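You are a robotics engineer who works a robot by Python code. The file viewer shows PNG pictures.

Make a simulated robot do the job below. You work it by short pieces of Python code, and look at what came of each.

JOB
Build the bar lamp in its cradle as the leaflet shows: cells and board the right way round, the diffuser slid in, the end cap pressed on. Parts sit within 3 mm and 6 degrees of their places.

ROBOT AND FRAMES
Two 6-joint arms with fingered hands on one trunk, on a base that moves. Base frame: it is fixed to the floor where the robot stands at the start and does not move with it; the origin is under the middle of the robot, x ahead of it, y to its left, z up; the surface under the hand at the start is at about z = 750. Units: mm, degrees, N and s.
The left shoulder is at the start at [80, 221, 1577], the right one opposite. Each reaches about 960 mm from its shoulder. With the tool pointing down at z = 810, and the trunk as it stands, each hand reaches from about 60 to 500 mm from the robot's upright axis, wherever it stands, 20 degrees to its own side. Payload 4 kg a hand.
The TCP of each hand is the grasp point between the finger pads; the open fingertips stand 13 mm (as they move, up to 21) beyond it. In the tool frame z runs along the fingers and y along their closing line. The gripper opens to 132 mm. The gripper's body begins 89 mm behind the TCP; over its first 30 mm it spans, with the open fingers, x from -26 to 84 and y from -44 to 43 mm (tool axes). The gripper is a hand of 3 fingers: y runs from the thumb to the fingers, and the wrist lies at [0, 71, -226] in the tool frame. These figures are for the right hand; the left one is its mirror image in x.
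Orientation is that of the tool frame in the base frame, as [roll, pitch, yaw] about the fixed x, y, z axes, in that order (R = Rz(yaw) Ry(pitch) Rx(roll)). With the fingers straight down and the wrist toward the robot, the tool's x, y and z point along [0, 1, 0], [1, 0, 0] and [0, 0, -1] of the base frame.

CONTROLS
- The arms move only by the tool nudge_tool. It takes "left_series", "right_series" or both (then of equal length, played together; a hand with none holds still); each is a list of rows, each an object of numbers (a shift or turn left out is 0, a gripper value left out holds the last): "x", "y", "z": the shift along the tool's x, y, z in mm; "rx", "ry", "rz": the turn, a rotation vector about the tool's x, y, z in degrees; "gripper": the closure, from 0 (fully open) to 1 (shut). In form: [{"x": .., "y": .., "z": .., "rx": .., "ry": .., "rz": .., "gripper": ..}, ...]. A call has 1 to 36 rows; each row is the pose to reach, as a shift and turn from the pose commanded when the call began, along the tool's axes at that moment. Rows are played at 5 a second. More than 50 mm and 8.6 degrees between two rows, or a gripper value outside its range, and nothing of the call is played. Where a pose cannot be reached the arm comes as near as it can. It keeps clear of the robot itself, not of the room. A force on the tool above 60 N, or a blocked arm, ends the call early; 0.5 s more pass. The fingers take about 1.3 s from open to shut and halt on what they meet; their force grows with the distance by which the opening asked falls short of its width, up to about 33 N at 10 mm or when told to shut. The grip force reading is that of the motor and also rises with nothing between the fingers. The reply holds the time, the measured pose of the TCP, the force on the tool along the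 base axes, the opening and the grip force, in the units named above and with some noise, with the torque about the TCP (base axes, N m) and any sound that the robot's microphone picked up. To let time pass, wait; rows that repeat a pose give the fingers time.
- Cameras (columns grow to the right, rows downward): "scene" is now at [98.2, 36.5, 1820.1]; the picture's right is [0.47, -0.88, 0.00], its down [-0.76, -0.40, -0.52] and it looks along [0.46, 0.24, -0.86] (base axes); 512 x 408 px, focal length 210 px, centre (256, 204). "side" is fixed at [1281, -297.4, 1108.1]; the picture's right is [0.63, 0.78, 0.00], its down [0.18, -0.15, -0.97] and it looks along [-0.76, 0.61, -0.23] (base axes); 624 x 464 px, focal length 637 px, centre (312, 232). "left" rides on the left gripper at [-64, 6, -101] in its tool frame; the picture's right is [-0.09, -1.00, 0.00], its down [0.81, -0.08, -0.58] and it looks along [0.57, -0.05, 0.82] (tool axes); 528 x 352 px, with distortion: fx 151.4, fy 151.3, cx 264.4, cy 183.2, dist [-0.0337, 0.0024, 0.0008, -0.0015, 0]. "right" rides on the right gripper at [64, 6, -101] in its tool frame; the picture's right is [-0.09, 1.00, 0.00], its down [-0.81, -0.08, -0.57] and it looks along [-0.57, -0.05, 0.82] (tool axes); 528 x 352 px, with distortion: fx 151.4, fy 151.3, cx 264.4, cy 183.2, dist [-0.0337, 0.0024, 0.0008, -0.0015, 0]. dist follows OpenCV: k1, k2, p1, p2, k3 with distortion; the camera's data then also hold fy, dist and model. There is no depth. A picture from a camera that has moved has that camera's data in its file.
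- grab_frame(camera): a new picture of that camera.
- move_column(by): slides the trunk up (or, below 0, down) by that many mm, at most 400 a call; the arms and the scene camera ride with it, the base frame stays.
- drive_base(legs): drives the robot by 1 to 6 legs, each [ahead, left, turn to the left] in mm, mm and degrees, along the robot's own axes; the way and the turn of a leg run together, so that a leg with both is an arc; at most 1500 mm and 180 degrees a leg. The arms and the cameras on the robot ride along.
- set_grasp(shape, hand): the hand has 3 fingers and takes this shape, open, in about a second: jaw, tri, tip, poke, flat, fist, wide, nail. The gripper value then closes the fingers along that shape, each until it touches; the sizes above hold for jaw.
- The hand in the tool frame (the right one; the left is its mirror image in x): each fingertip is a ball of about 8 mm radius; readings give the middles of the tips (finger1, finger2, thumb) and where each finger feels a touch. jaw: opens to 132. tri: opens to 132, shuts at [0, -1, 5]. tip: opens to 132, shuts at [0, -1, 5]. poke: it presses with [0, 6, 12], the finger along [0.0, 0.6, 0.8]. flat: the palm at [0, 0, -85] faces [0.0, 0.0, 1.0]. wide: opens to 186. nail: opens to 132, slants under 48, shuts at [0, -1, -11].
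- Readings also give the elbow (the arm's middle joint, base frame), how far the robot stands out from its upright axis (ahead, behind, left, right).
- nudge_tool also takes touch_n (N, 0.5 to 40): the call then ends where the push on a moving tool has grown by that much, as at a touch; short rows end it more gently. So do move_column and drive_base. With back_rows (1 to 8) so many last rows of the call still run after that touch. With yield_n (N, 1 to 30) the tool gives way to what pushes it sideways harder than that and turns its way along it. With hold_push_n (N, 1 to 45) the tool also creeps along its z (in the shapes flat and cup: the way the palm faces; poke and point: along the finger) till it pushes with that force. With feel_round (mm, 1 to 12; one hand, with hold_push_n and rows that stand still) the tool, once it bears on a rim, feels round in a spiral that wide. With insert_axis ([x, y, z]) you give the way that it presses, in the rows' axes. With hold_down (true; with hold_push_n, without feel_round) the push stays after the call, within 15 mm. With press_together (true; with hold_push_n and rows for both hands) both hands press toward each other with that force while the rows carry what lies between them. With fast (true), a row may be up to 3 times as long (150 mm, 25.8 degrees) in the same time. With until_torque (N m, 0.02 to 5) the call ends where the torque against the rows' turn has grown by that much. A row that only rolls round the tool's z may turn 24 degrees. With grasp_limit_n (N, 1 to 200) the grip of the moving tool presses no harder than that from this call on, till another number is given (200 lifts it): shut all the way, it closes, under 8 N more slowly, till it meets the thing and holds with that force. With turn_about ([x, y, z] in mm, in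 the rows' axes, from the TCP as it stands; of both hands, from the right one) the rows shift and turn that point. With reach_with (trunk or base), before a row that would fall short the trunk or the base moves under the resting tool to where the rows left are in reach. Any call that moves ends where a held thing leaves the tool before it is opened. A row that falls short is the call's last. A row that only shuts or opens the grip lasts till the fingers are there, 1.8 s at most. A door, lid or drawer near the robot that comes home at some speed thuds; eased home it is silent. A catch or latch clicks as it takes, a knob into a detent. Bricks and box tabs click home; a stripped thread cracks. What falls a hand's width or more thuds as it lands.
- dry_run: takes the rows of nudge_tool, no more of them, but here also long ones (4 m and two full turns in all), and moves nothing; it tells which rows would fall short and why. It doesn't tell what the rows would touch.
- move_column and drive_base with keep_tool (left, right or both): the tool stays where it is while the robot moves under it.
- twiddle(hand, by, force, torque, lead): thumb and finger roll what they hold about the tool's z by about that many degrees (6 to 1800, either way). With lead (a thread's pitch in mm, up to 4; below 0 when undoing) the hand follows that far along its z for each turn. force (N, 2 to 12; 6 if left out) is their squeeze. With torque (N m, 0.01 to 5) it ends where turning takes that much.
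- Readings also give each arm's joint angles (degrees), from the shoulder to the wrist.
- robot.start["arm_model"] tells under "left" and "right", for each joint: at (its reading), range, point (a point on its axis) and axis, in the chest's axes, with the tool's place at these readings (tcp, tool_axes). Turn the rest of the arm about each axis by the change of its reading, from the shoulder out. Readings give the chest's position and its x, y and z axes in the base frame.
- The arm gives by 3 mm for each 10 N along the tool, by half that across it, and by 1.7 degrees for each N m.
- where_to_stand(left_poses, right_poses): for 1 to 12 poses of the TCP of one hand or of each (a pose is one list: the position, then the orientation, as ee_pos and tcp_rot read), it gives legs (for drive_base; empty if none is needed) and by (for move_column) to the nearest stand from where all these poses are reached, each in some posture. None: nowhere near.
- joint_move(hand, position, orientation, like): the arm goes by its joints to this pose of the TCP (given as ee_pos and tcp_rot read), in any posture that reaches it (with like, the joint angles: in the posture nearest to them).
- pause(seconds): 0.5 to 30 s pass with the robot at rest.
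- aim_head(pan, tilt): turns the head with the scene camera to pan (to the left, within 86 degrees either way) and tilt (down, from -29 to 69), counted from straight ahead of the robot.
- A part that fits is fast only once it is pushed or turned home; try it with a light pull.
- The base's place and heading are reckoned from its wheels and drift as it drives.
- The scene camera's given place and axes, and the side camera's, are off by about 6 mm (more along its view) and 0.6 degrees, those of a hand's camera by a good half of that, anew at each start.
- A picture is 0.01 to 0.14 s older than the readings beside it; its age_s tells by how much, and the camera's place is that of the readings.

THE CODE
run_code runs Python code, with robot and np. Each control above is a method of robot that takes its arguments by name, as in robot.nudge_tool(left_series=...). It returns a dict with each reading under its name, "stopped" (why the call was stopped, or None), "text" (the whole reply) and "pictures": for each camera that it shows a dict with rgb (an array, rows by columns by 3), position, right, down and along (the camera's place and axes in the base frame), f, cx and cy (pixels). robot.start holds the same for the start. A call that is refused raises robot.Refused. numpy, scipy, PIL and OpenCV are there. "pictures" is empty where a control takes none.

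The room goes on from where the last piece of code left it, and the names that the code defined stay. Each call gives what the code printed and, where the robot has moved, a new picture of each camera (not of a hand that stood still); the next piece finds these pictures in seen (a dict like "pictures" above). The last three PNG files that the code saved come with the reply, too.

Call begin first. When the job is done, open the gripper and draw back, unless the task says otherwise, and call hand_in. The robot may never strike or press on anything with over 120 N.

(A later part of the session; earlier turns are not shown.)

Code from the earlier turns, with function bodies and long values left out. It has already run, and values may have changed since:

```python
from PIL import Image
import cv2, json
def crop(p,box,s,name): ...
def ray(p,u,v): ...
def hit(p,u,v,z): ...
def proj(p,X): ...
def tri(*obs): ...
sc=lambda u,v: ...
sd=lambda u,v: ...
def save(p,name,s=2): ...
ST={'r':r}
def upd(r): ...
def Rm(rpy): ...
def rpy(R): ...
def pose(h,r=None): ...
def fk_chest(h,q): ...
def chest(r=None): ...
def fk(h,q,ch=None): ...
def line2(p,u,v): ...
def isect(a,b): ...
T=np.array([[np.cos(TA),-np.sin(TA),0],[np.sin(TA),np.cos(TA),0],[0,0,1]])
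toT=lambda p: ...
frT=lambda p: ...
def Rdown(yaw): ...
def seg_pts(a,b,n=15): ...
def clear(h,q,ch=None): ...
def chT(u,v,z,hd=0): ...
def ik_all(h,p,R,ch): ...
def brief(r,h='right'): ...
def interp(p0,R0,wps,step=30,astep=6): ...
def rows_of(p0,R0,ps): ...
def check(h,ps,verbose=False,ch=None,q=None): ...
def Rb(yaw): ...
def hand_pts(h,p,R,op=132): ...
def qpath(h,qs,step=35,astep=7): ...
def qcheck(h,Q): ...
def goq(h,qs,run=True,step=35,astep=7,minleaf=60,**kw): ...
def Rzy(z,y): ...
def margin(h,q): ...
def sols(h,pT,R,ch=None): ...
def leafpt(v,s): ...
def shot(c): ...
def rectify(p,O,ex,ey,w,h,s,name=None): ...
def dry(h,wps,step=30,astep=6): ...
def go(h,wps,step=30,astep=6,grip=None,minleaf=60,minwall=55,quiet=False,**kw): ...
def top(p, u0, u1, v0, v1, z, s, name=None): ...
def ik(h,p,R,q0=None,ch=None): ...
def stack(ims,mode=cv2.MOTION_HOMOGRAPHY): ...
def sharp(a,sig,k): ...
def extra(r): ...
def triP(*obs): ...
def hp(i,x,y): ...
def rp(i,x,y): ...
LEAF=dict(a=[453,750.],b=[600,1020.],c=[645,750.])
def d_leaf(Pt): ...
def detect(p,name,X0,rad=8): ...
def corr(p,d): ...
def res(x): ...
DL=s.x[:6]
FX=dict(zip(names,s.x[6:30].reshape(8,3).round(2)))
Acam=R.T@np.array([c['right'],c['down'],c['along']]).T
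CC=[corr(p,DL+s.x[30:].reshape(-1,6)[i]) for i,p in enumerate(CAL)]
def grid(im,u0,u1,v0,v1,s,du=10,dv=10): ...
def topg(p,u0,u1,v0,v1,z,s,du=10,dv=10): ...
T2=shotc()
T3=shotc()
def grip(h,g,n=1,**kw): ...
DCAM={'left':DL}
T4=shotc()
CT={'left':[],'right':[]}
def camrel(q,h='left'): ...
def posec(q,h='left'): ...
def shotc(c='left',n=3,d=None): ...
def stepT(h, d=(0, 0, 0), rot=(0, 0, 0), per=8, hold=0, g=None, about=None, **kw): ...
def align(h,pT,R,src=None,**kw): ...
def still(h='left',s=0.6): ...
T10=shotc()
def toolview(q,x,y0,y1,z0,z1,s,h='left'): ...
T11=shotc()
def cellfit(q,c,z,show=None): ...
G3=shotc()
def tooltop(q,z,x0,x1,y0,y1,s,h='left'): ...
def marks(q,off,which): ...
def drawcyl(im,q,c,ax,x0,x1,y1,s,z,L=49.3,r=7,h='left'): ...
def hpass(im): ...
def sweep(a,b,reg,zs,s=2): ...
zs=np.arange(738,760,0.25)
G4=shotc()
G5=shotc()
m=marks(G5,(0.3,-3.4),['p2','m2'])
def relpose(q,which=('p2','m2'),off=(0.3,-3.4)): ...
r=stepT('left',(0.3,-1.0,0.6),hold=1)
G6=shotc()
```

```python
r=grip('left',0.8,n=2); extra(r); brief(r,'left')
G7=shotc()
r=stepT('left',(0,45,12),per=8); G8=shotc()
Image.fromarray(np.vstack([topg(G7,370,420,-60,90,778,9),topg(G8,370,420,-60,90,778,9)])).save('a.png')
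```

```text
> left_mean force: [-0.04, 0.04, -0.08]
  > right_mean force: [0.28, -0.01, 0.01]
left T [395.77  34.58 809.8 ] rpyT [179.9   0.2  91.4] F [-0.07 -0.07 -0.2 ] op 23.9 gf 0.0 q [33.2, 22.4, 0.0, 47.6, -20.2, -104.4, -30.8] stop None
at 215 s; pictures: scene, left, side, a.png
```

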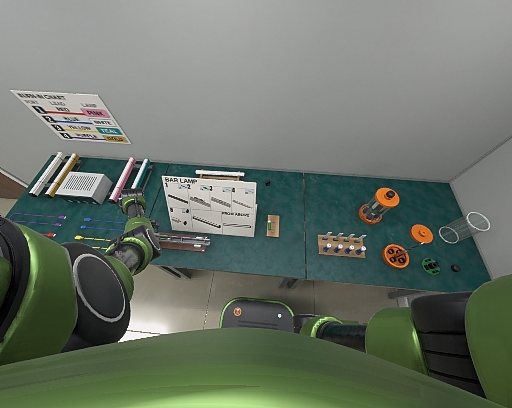

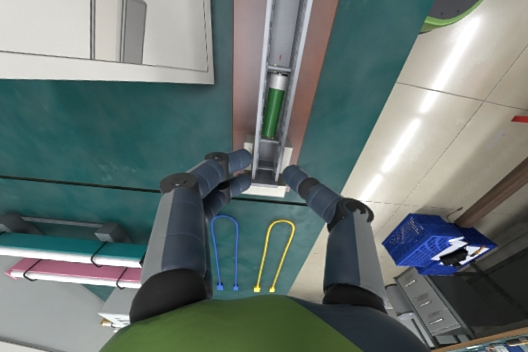

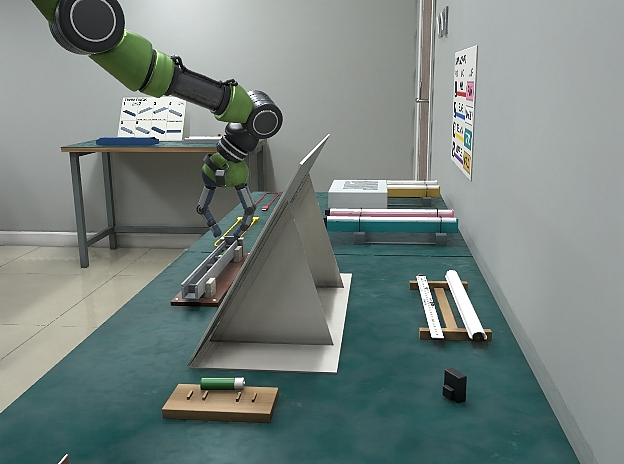

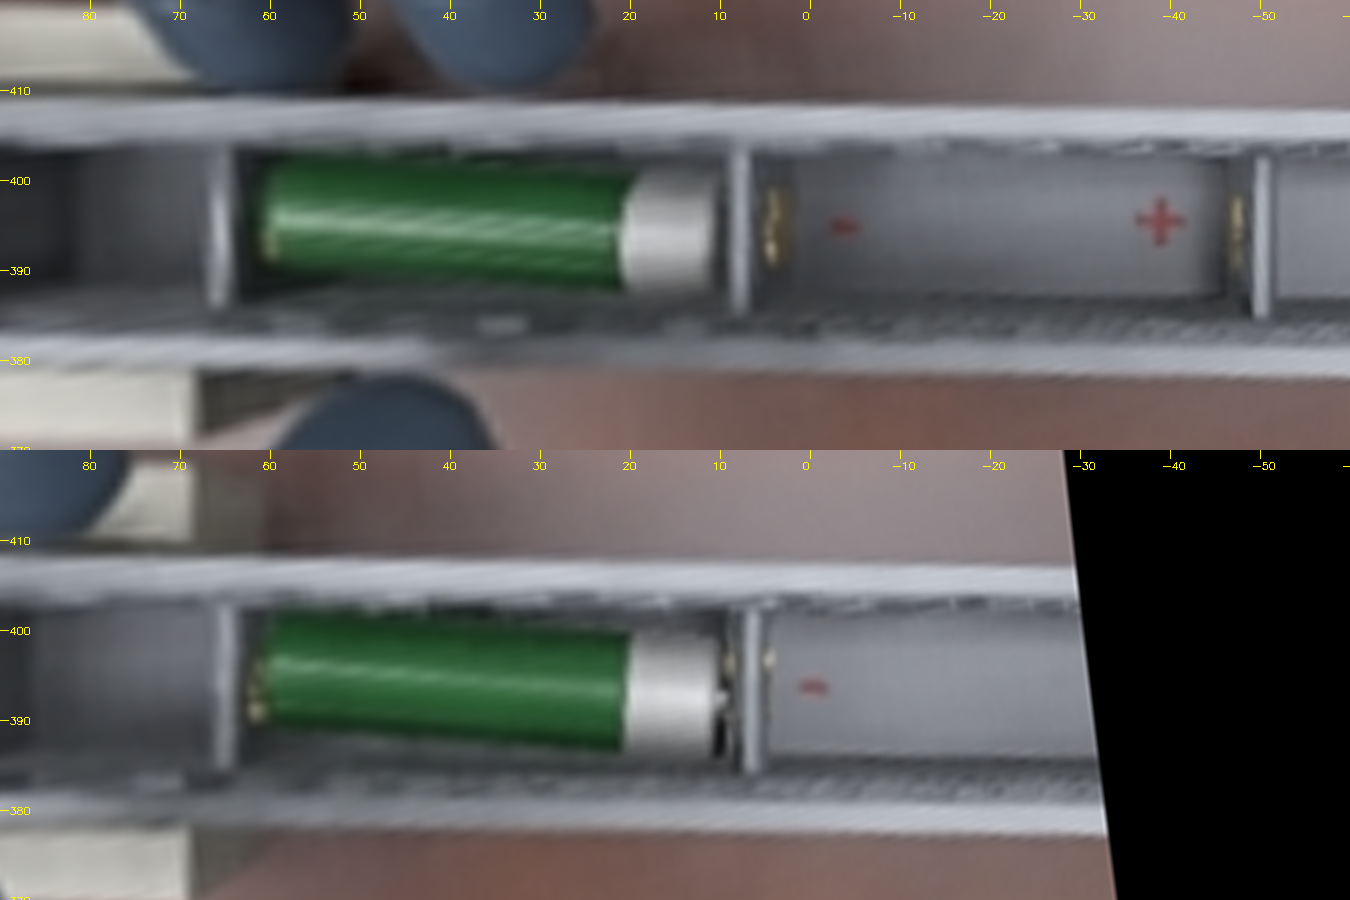

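```python
DZ=3.5
DL=DL.copy(); DL[:3]+=Acam.T@np.array([0,0,-DZ]); DCAM['left']=DL
CT['left']=[(t+np.array([0,0,-DZ]),M) for t,M in CT['left']]
for n in FX: FX[n]=FX[n]+np.array([0,0,DZ])
print(np.mean([c[0] for c in CT['left']],0),np.std([c[0] for c in CT['left']],0),len(CT['left']))
r=go('left',[(frT((390,45,835)),Rdown(-20)),(frT((385,0,850)),Rdown(-90)),(frT((400,-420,900)),Rdown(-90))],step=30,astep=6)
r=upd(robot.move_column(by=-90)); brief(r,'left')
r=go('left',[(frT((440,-500,815)),Rdown(-90)),(frT((520,-490,815)),Rdown(-87))],step=20)
A1=shotc()
print(cellfit(A1,(510,-468),767))
Image.fromarray(topg(A1,470,560,-520,-380,767,8)).save('a.png')
```

```text
[ -65.68    7.73 -104.78] [1.03 0.77 0.79] 17
{'err': 0.0, 'leaf': 138, 'wall': 446, 'dq': 5, 'q': [-37.0, 8.0, 0.0, 84.0, -34.0, -114.0, -61.0], 'hleaf': 60, 'hu': 442}
left T [ 403.48 -421.58  900.2 ] rpyT [-179.8   -0.4    0.5] F [-0.57  0.85  0.3 ] op 24.0 gf 0.1 q [-37.6, 7.9, 0.0, 83.6, -34.3, -114.4, -59.9] stop None
left T [ 404.04 -421.72  811.1 ] rpyT [-179.8   -0.4    0.5] F [ 0.28 -0.28 -0.5 ] op 24.0 gf 0.0 q [-37.5, 7.9, 0.0, 83.6, -34.3, -114.3, -59.9] stop None
{'err': 0.0, 'leaf': 129, 'wall': 386, 'dq': 5, 'q': [-35.0, 34.0, 0.0, 45.0, -31.0, -104.0, -53.0], 'hleaf': 40, 'hu': 548}
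left T [ 517.6 -489.6  813.3] rpyT [179.8   0.1   2.9] F [ 0.78 -0.35  0.3 ] op 24.0 gf 0.1 q [-35.5, 33.3, 0.0, 46.5, -31.3, -104.6, -53.0] stop None
(array([ 512.99, -470.53]), np.float64(4.8), 42.3, 14.0)
at 227 s; pictures: scene, right, left, side, a.png
```

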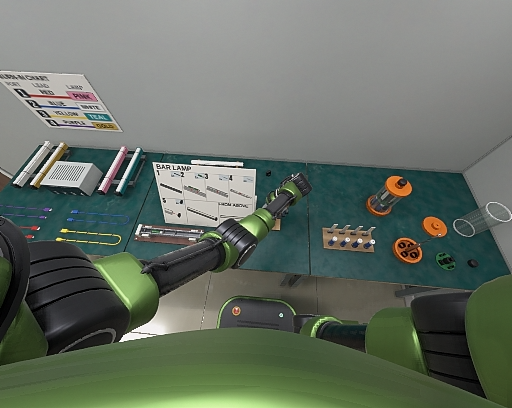

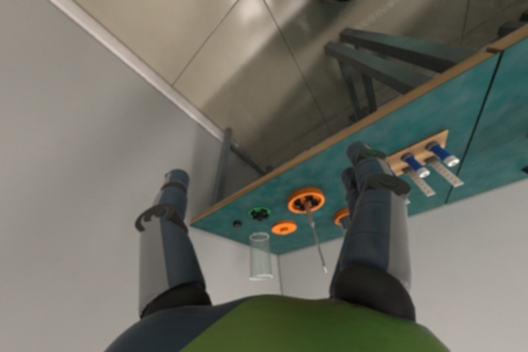

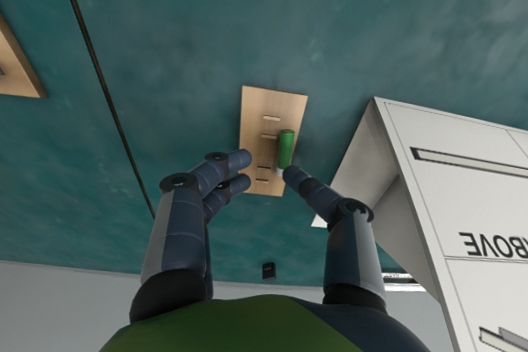

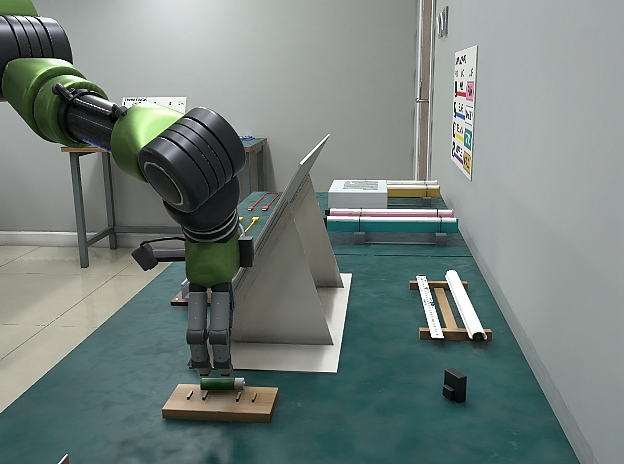

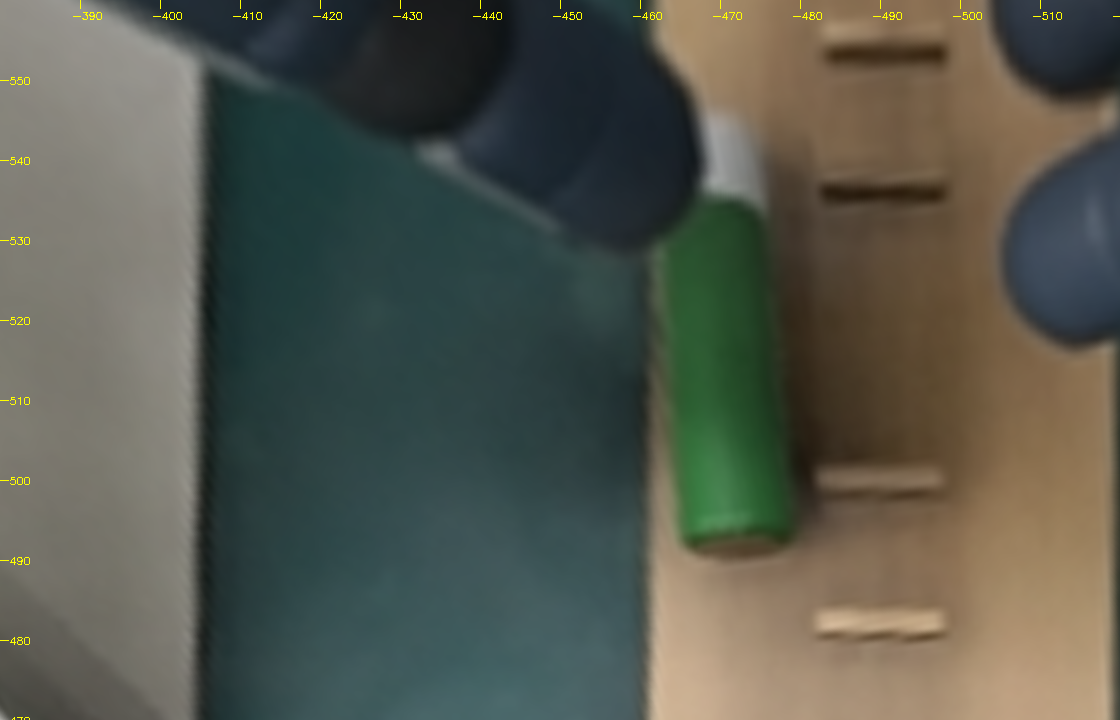

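```python
r=align('left',(518,-470.3,795),Rdown(-86),src=posec(A1),per=5,touch_n=4)
A2=shotc(); print(toT(posec(A2)[0]),rpy(T.T@posec(A2)[1]),cellfit(A2,(510,-468),767),ST['r']['left_fingertips'])
Image.fromarray(tooltop(A2,toT(posec(A2)[0])[2]-767,-45,45,-35,35,10)).save('a.png')
```

```text
[ 519.68 -470.98  793.75] [-179.52    0.25    4.22] (array([ 513.29, -470.74]), np.float64(4.5), 42.5, 17.7) [[-12.2, 21.1, 6.5], [12.6, 21.3, 5.0], [0.6, -21.8, 4.1]]
at 229 s; pictures: scene, left, side, a.png
```

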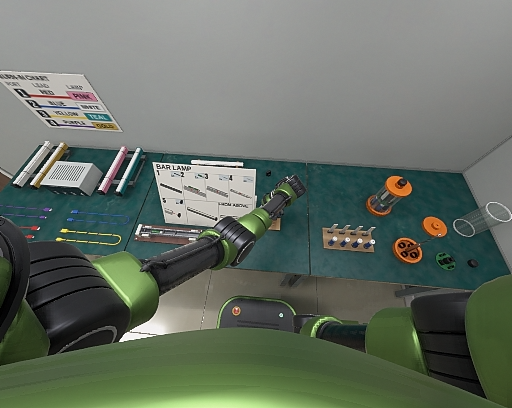

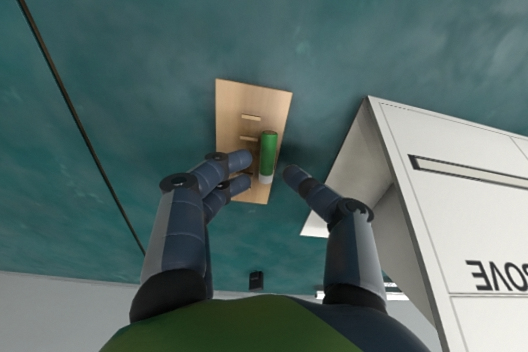

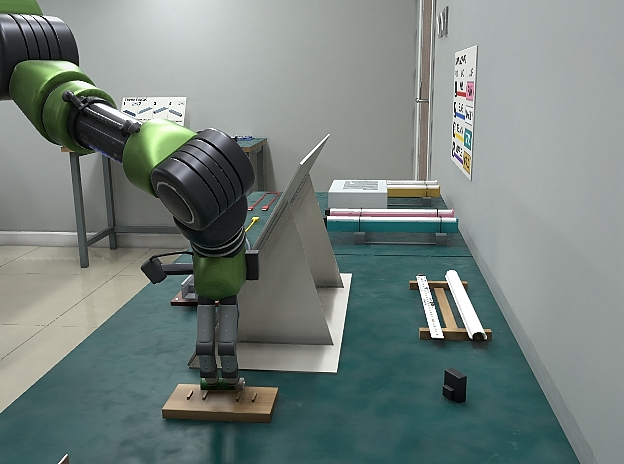

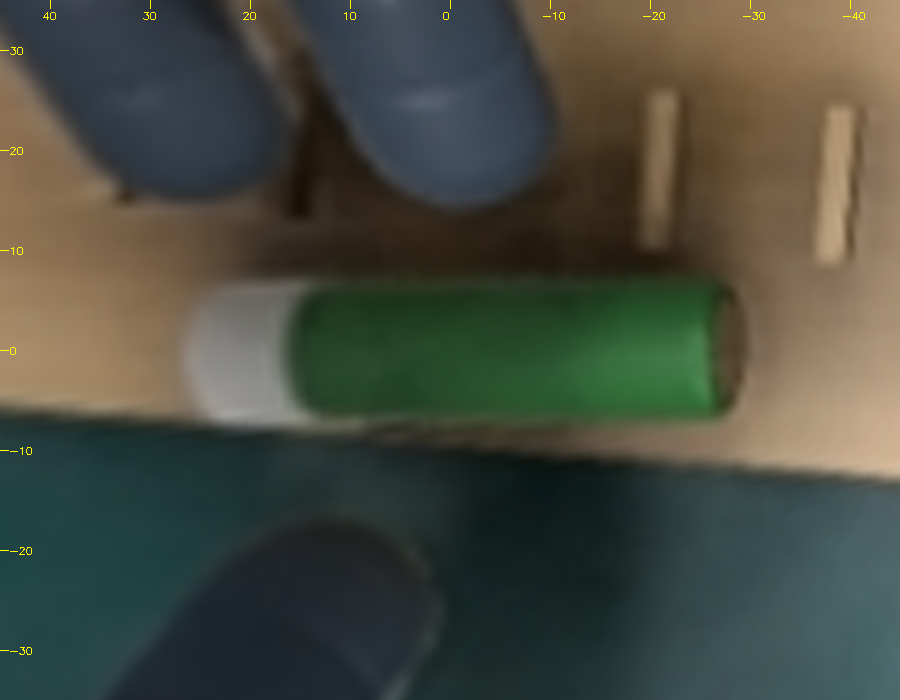

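```python
r=stepT('left',(-1.8,0,-13),per=3,touch_n=3); brief(r,'left')
r=stepT('left',(0,0,-10),per=0.5,touch_n=2.5); brief(r,'left')
z=toT(pose('left')[0])[2]; assert 773<z<777.2,z
r=upd(robot.nudge_tool(left_series=[{'gripper':1.0}]*5,grasp_limit_n=7,hold_push_n=2)); extra(r); brief(r,'left'); print(r['left_fingertips'])
A3=shotc()
r=stepT('left',(0,0,5),per=1.5); r=still(s=1.5); extra(r); print(r['left_fingertips'])
A4=shotc(); Image.fromarray(np.vstack([tooltop(q,7.5,-40,45,-20,20,12) for q in (A3,A4)])).save('a.png')
```

```text
left T [ 518.17 -469.66  780.3 ] rpyT [-179.5    0.3    4.3] F [-0.85  0.14 -0.9 ] op 24.0 gf 0.1 q [-33.9, 34.6, 0.0, 38.1, -31.0, -99.1, -49.6] stop None
  > stopped in row 13 (left hand): the force on the tool changed by as much as was asked; the commanded pose now lies on the row's line, as far along as the tool got
left T [ 517.32 -470.79  777.  ] rpyT [-179.6    0.3    4.3] F [ 0.92  0.92 -0.6 ] op 25.3 gf 0.1 q [-33.9, 34.9, 0.0, 36.9, -30.9, -98.3, -49.2] stop stopped in row 13 (left hand): the force on the tool changed by as much as was asked; the commanded pose now lies on the row's line, as far along as the tool got
  > left_mean force: [0.19, 0.01, 2.26]
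  > left_touch: [[-13.3, 9.4, 8.2], [11.7, 8.9, 7.4], [-0.5, -5.0, 4.9]]
  > right_mean force: [0.37, 0.24, 0.09]
left T [ 517.46 -471.22  776.9 ] rpyT [-179.6    0.3    4.3] F [ 0.28 -0.42  3.  ] op 9.5 gf 6.6 q [-33.9, 35.1, 0.0, 36.5, -30.9, -98.1, -49.0] stop None
[[-12.1, 13.9, 4.9], [11.7, 13.9, 4.3], [-0.2, -12.3, 4.5]]
  > left_touch: [[-12.3, 8.0, 6.8], [10.8, 8.0, 8.0], [-0.4, -6.3, 5.9]]
left T [ 516.97 -470.44  781.  ] rpyT [-179.5    0.3    4.3] F [-0.49 -1.06  0.4 ] op 10.8 gf 4.9 q [-33.9, 34.3, 0.0, 38.7, -31.0, -99.3, -49.7] stop None
  > left_mean force: [0.01, 0.04, -0.18]
  > left_touch: [[-12.2, 8.1, 7.0], [11.5, 7.7, 6.8], [-0.4, -6.9, 5.3]]
  > right_mean force: [0.17, -0.02, -0.05]
[[-12.1, 13.9, 4.9], [11.7, 13.9, 4.3], [0.2, -14.2, 3.5]]
at 240 s; pictures: scene, left, side, a.png
```

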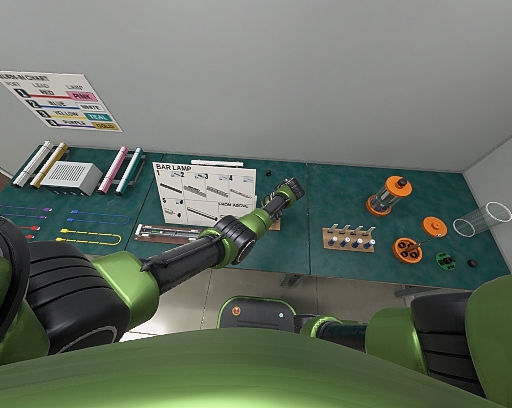

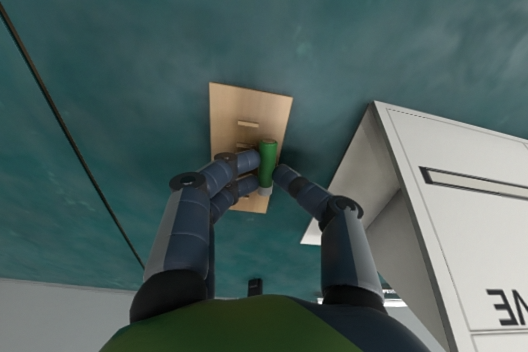

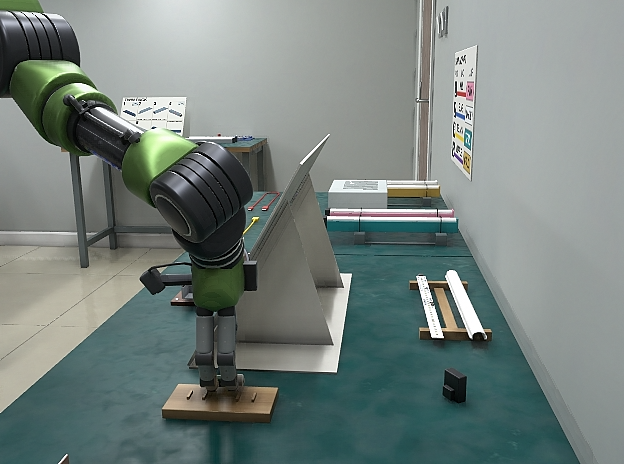

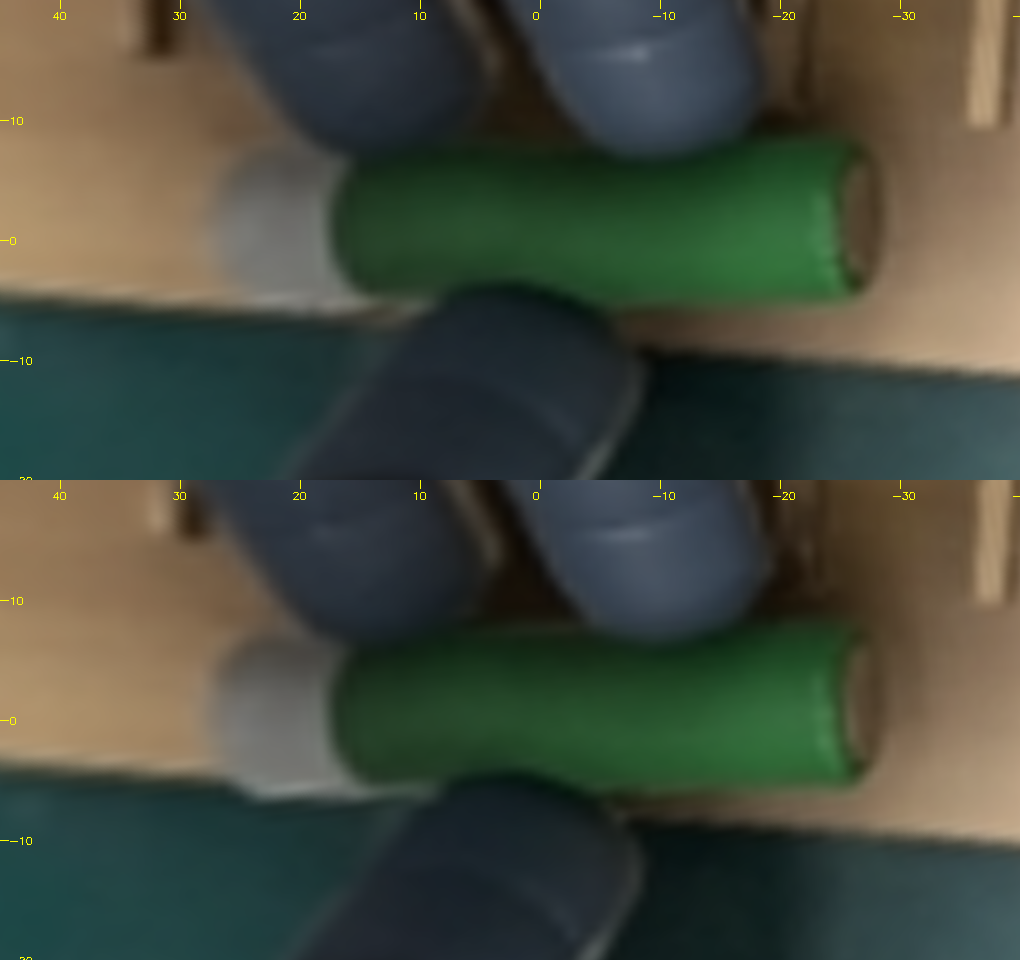

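```python
r=stepT('left',(0,-8,25),per=3); r=still(s=2); extra(r)
r=go('left',[(frT((420,-490,800)),Rdown(-88))],step=12)
r=upd(robot.move_column(by=92)); brief(r,'left'); extra(r)
A5=shotc(); Image.fromarray(np.vstack([tooltop(q,9,-40,45,-20,20,12) for q in (A4,A5)])).save('a.png')
wps=[(frT((395,-400,860)),Rdown(-90)),(frT((385,0,835)),Rdown(-90)),(frT((390,45,827)),Rdown(-20)),(frT((390,45,827)),Rdown(80)),(frT((395,-10,827)),Rdown(140)),(frT((395,-21,825)),Rdown(179.6))]
print(check('left',interp(*pose('left'),wps,30,6))); print(dry('left',wps)['text'])
```

```text
> left_touch: [[-11.5, 7.8, 6.7], [10.6, 8.1, 6.5], [-0.3, -5.4, 7.2]]
left T [ 516.97 -476.94  806.3 ] rpyT [-179.5    0.3    4.3] F [-0.07 -0.35 -0.2 ] op 8.9 gf 5.0 q [-34.6, 32.7, 0.0, 46.1, -31.4, -104.6, -52.2] stop None
  > left_mean force: [0.11, 0.11, -0.07]
  > left_touch: [[-12.0, 8.5, 6.8], [12.1, 7.6, 7.2], [-0.1, -6.2, 7.1]]
  > right_mean force: [-0.19, -0.01, -0.09]
{'err': 0.0, 'leaf': 123, 'wall': 398, 'dq': 3, 'q': [-42.0, 18.0, 0.0, 68.0, -30.0, -113.0, -51.0], 'hleaf': 35, 'hu': 536}
left T [ 420.02 -489.6   799.9 ] rpyT [179.9  -0.3   1.8] F [-0.78 -0.35 -0.5 ] op 8.9 gf 4.8 q [-42.4, 17.7, 0.0, 68.6, -30.3, -113.1, -51.1] stop None
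  > left_touch: [[-12.3, 7.6, 7.7], [11.5, 7.3, 6.8], [-0.2, -5.7, 7.3]]
left T [ 418.68 -490.1   891.8 ] rpyT [179.9  -0.3   1.9] F [-0.07 -0.35 -0.1 ] op 8.9 gf 5.6 q [-42.5, 17.8, 0.0, 68.6, -30.2, -113.2, -51.0] stop None
  > left_touch: [[-12.3, 8.2, 7.0], [11.2, 8.0, 7.7], [-0.8, -6.0, 7.7]]
{'err': np.float64(0.0), 'leaf': np.int64(138), 'wall': np.int64(449), 'dq': 7, 'q': array([ 38.,  -4.,   0.,  84.,  31., -51., 128.])}
left hand would fall short: row 24, 25, 26, 27, 28, 29, 30, 31, 32 (row 24: joint 6 at its end (1 is at the shoulder); short by 3.0 mm and 130.0 degrees; another posture of the arm reaches the last pose; with reach_with the robot looks for a place from which the rows are in reach)
left fingertips at the last pose, as now bent (base frame): [[278.0, 264.0, 818.0], [295.0, 247.0, 818.0], [305.0, 274.0, 819.0]]
at 249 s; pictures: scene, right, left, side, a.png
```

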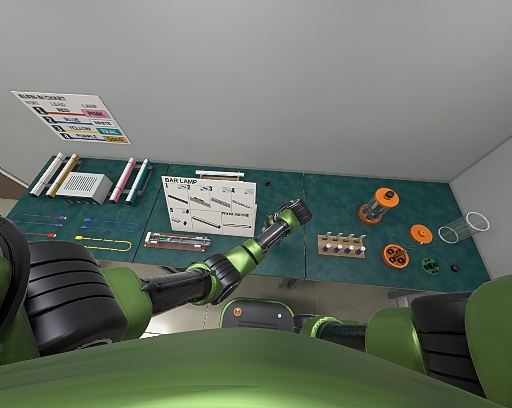

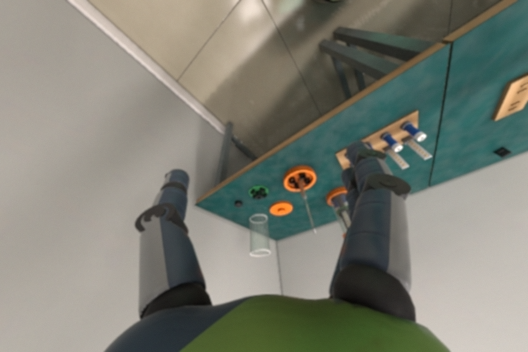

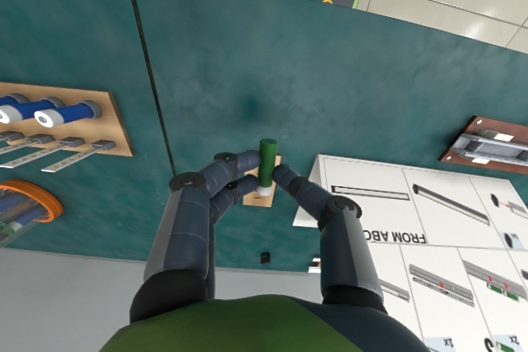

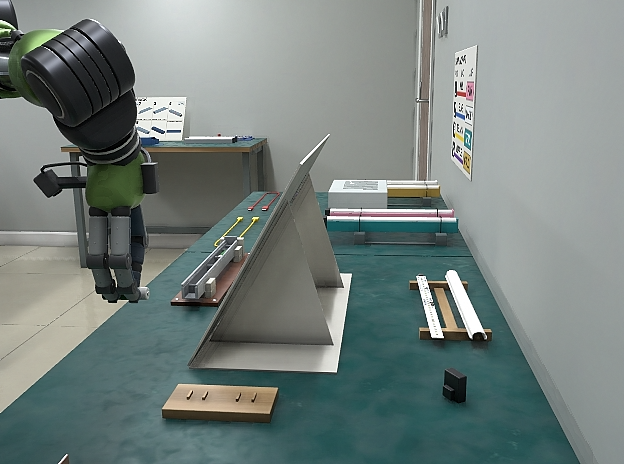

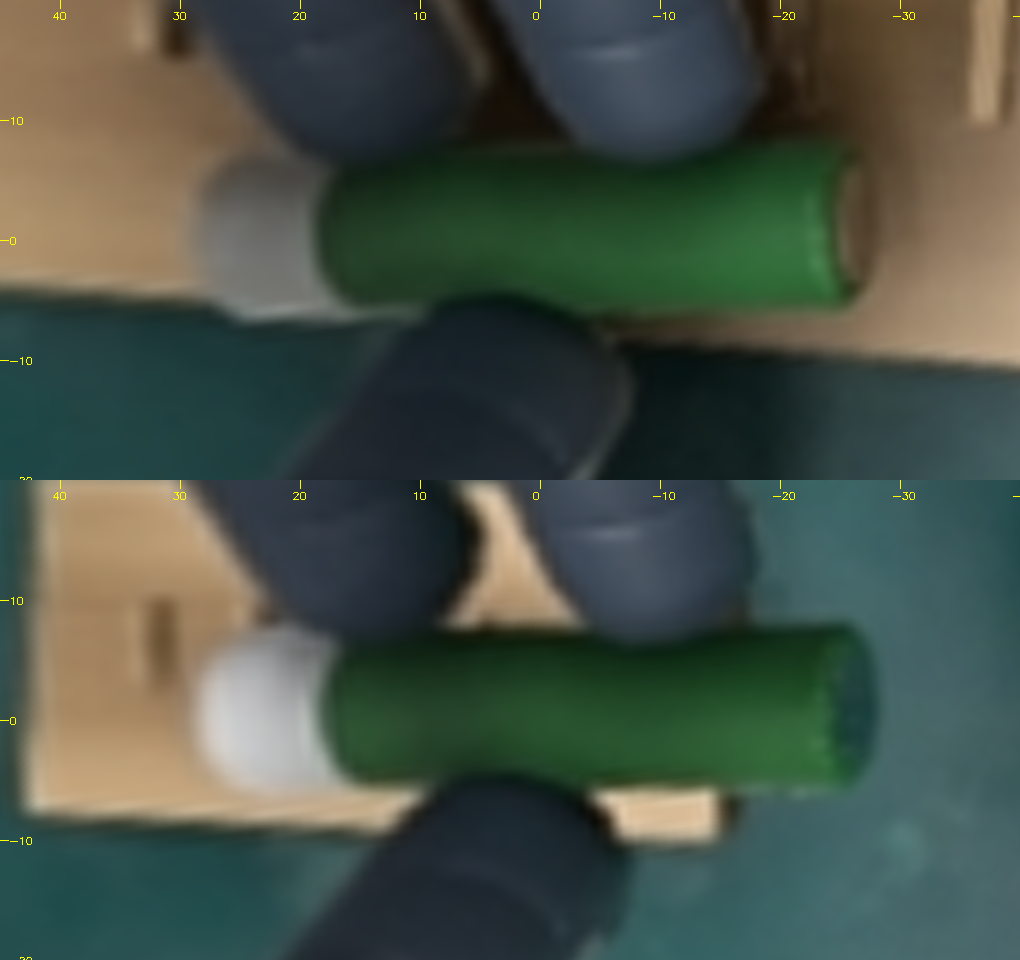

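```python
r=go('left',[(frT((395,-400,840)),Rdown(-90)),(frT((385,0,828)),Rdown(-90))],step=18,astep=4)
r=go('left',[(frT((390,45,827)),Rdown(-20)),(frT((390,45,827)),Rdown(45))],step=18,astep=4)
r=go('left',[(frT((390,45,827)),Rdown(80)),(frT((395,-10,825)),Rdown(140)),(frT((395,-21,820)),Rdown(179.6))],step=18,astep=4)
A6=shotc()
print(marks(A6,(0.3,-3.4),['p2','m2']),toT(posec(A6)[0]),rpy(T.T@posec(A6)[1]))
Image.fromarray(np.vstack([topg(A6,370,420,-70,80,786.5,8),tooltop(A6,9,-45,55,-20,20,12)])).save('a.png')
```

```text
{'err': 0.0, 'leaf': 177, 'wall': 495, 'dq': 3, 'q': [26.0, -0.0, 0.0, 80.0, -39.0, -66.0, -104.0], 'hleaf': 66, 'hu': 441}
left T [387.78   1.13 826.7 ] rpyT [179.8   0.1   0.1] F [-0.14 -0.28 -1.2 ] op 8.8 gf 5.5 q [25.9, -0.4, 0.0, 80.7, -39.0, -66.1, -104.1] stop None
  > left_touch: [[-11.5, 7.5, 6.8], [11.5, 8.3, 7.8], [0.5, -5.9, 7.1]]
{'err': 0.0, 'leaf': 138, 'wall': 449, 'dq': 3, 'q': [40.0, 25.0, 0.0, 45.0, 3.0, -110.0, 5.0], 'hleaf': 59, 'hu': 467}
left T [389.69  43.77 827.6 ] rpyT [-179.9   -0.2  134.7] F [0.92 0.07 0.  ] op 9.0 gf 4.3 q [40.2, 23.7, 0.0, 48.4, 3.0, -111.9, 4.5] stop None
  > left_touch: [[-12.0, 7.4, 7.8], [10.9, 8.2, 7.6], [-0.8, -6.6, 7.3]]
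{'err': 0.0, 'leaf': 162, 'wall': 473, 'dq': 5, 'q': [38.0, -4.0, 0.0, 83.0, 31.0, -50.0, 127.0], 'hleaf': 54, 'hu': 478}
left T [394.35 -22.13 819.4 ] rpyT [-179.7   -0.1  -90.4] F [0.28 0.57 0.  ] op 9.1 gf 4.7 q [38.2, -4.6, 0.0, 83.8, 31.9, -50.4, 127.0] stop None
  > left_touch: [[-12.1, 7.7, 8.3], [11.3, 7.9, 7.7], [-0.9, -5.6, 7.5]]
{'p2': None, 'm2': array([-1.42, -3.61])} [393.33 -22.39 819.3 ] [-179.71   -0.11  -90.52]
at 272 s; pictures: scene, left, side, a.png
```

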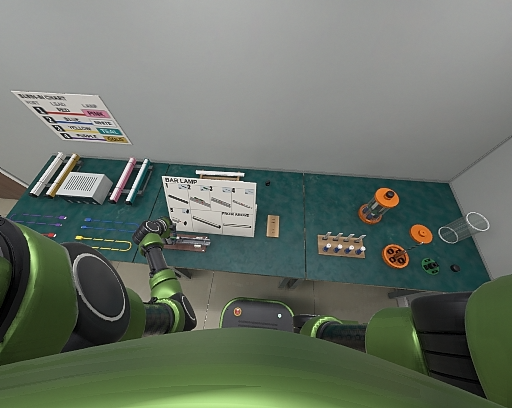

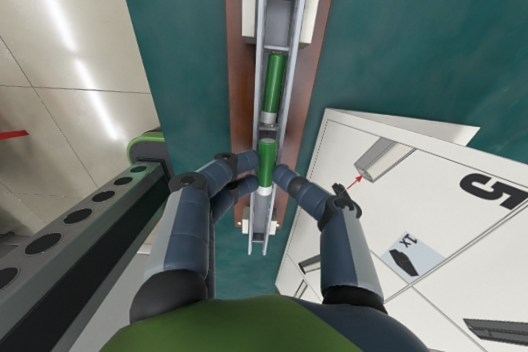

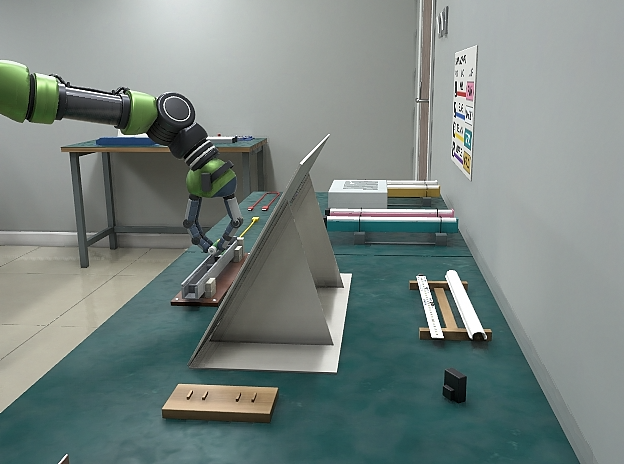

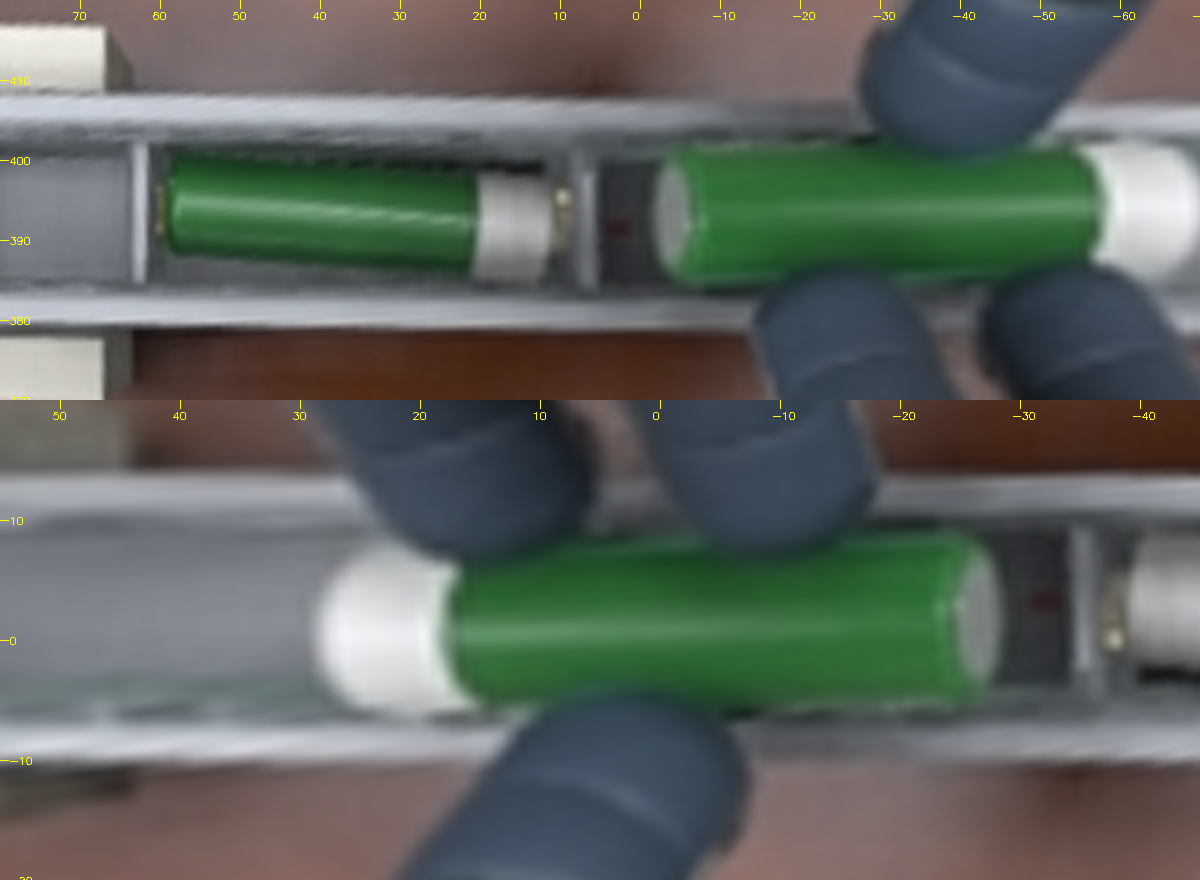

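```python
r=stepT('left',(0.7,0.8,-6),rot=(0,0,-1.1),per=2)
r=stepT('left',(0,0,-8),per=0.5,touch_n=2); brief(r,'left')
r=stepT('left',(0,0,0.5),hold=1)
A7=shotc()
print(marks(A7,(0.3,-3.4),['m2']),toT(posec(A7)[0]),rpy(T.T@posec(A7)[1]))
Image.fromarray(np.vstack([topg(A7,370,420,-70,80,786.5,8),topg(A7,370,420,-70,80,794,8),topg(A7,370,420,-70,80,toT(posec(A7)[0])[2]-9.5,8)])).save('a.png')
```

```text
> left_touch: [[-11.7, 7.9, 8.3], [11.2, 8.4, 7.1], [-0.5, -5.2, 7.6]]
  > left_touch: [[-11.7, 8.6, 7.7], [10.6, 8.3, 7.3], [-0.4, -6.5, 7.5]]
  > stopped in row 13 (left hand): the force on the tool changed by as much as was asked; the commanded pose now lies on the row's line, as far along as the tool got
left T [395.2  -20.86 809.9 ] rpyT [-179.9   -0.2  -91.5] F [-0.14  0.42 -0.2 ] op 8.9 gf 5.2 q [38.4, -3.8, 0.0, 81.1, 33.2, -49.6, 124.4] stop stopped in row 13 (left hand): the force on the tool changed by as much as was asked; the commanded pose now lies on the row's line, as far along as the tool got
  > left_touch: [[-11.2, 7.7, 8.2], [10.8, 8.2, 7.2], [-0.2, -5.0, 6.2]]
{'m2': array([-0.14, -2.68])} [395.18 -20.65 809.31] [-179.86   -0.18  -91.53]
at 278 s; pictures: scene, left, side, a.png
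```

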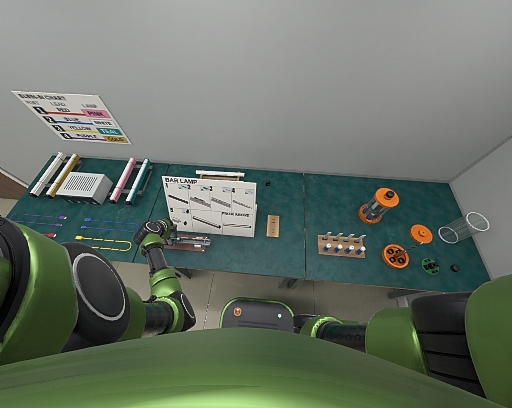

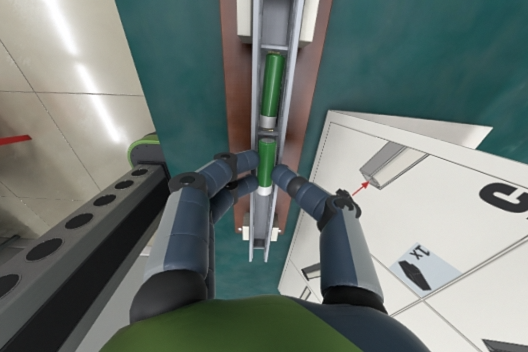

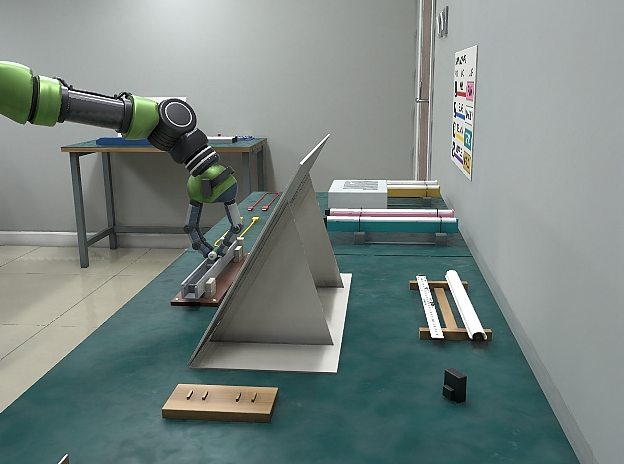

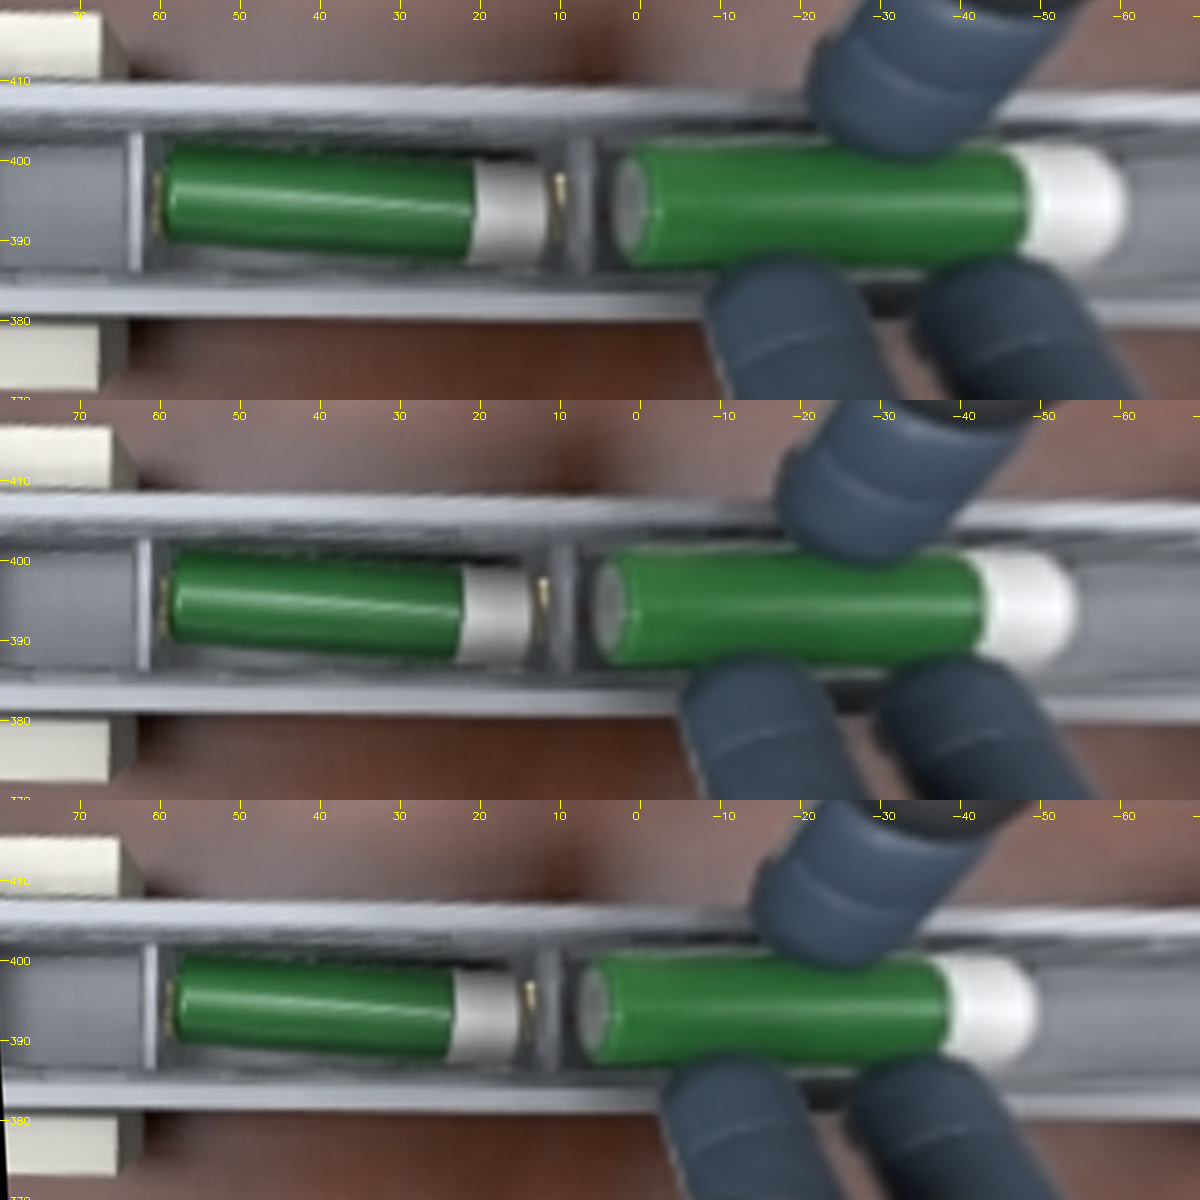

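```python
r=stepT('left',(0,-1.0,0),hold=1)
A8=shotc(); print(marks(A8,(0.3,-3.4),['m2']),toT(posec(A8)[0]))
m=marks(A8,(0.3,-3.4),['m2'])['m2']; rel=toT(posec(A8)[0])[1]-m[1]; print('rel',rel,'was',-20.65+2.68)
assert abs(rel-(-18.9))<0.6
r=grip('left',0.8,n=2); extra(r); brief(r,'left')
r=stepT('left',(0,-55,10),per=8); A9=shotc()
Image.fromarray(topg(A9,370,420,-70,80,786.5,9)).save('a.png')
```

```text
> left_touch: [[-12.0, 9.8, 8.0], [11.2, 8.1, 6.8], [1.0, -5.5, 8.7]]
{'m2': array([ 0.26, -3.6 ])} [395.69 -22.16 809.42]
rel -18.552866491353377 was -17.97
  > left_mean force: [-0.03, 0.15, 0.18]
  > right_mean force: [-0.3, -0.17, 0.06]
left T [395.48 -22.84 809.3 ] rpyT [-179.9   -0.1  -91.5] F [-0.99 -0.42 -0.4 ] op 26.0 gf 0.1 q [38.3, -3.8, 0.0, 81.1, 33.2, -49.4, 124.5] stop None
at 283 s; pictures: scene, left, side, a.png
```

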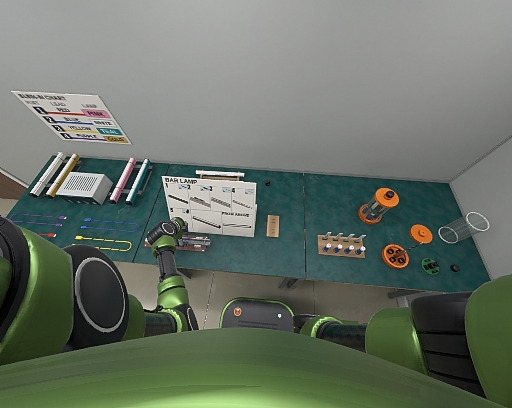

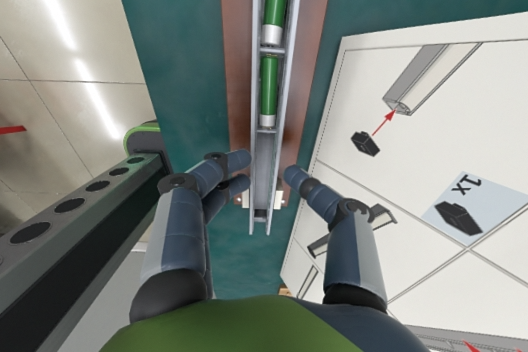

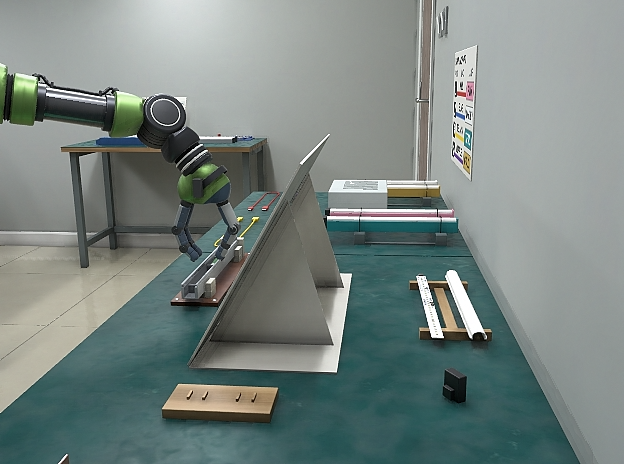

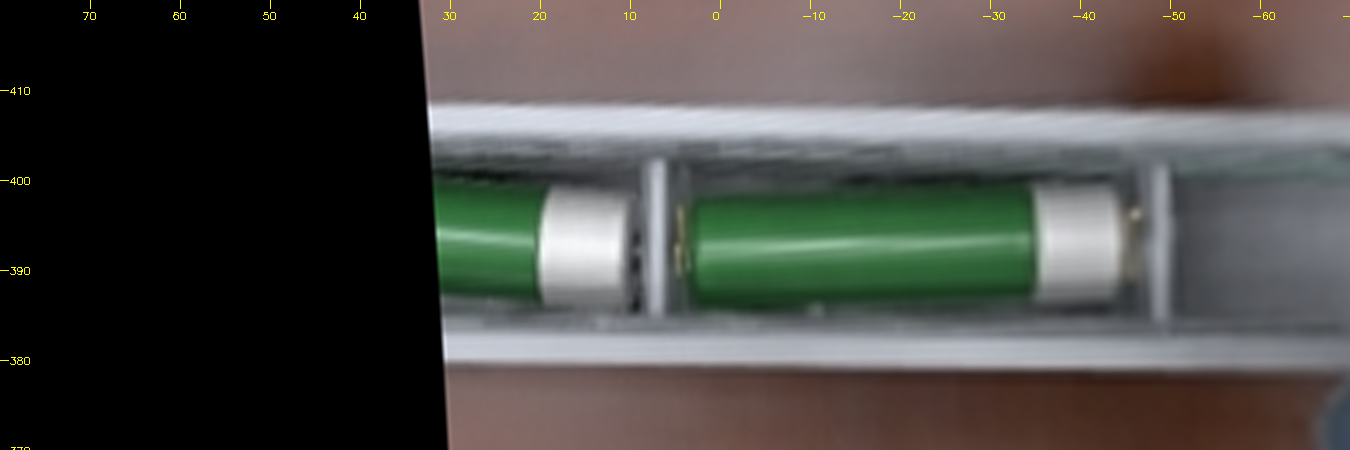

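```python
r=stepT('left',(0,-70,5),per=15); A10=shotc()
Image.fromarray(np.vstack([topg(q,375,415,-70,80,786.5,8) for q in (A9,A10)])).save('a.png')
LEAF['b']=[605,1018.]
def fore(h,q,ch=None):
    p,R,pts=fk(h,q,ch); pts=toT(pts); L=seg_pts(pts[5],pts[3],60); d=d_leaf(L); k=np.argmin(d); return round(d[k]),round(np.linalg.norm(L[k]-pts[5]))
for bu,bv in [(175,-190),(200,-190),(220,-190),(220,-300)]:
  for name,pT,yw in [('board',(774,-100,772),-178.6),('diff',(830,-220,775),-178.6),('board0',(774,-100,772),1.4)]:
    best=None
    for cz in range(1400,1590,10):
        ch=chT(bu,bv,cz); q,e=ik('left',frT(pT),Rdown(yw),[-20,30,0,30,-50,-30,-120] if yw<0 else [-20,30,0,30,10,-100,20],ch)
        if e<0.5 and q[3]>22: best=(cz,q.round().tolist(),fore('left',q,ch),clear('left',q,ch))
    print(bu,bv,name,best)
```

```text
175 -190 board (1540, [-17.0, 29.0, 0.0, 24.0, -38.0, -19.0, -129.0], (54, 88), (54, 162))
175 -190 diff (1440, [-27.0, 40.0, 0.0, 26.0, -33.0, -34.0, -129.0], (71, 152), (71, 106))
175 -190 board0 None
200 -190 board (1560, [-18.0, 27.0, 0.0, 24.0, -45.0, -17.0, -122.0], (58, 82), (58, 162))
200 -190 diff (1470, [-28.0, 38.0, 0.0, 23.0, -38.0, -31.0, -123.0], (83, 140), (83, 106))
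200 -190 board0 (1420, [-13.0, 43.0, 0.0, 23.0, 10.0, -105.0, 14.0], (107, 222), (107, 65))
220 -190 board (1570, [-18.0, 23.0, 0.0, 29.0, -44.0, -18.0, -122.0], (57, 88), (57, 162))
220 -190 diff (1490, [-29.0, 36.0, 0.0, 23.0, -41.0, -29.0, -118.0], (89, 140), (89, 106))
220 -190 board0 (1440, [-13.0, 38.0, 0.0, 28.0, 10.0, -105.0, 14.0], (106, 222), (106, 65))
220 -300 board (1580, [-3.0, 19.0, 0.0, 33.0, -14.0, -12.0, -162.0], (55, 82), (55, 162))
220 -300 diff (1530, [-17.0, 30.0, 0.0, 25.0, -35.0, -21.0, -132.0], (91, 128), (91, 106))
220 -300 board0 (1460, [-2.0, 37.0, 0.0, 26.0, 2.0, -103.0, 3.0], (114, 210), (114, 65))
at 285 s; pictures: scene, left, side, a.png
```

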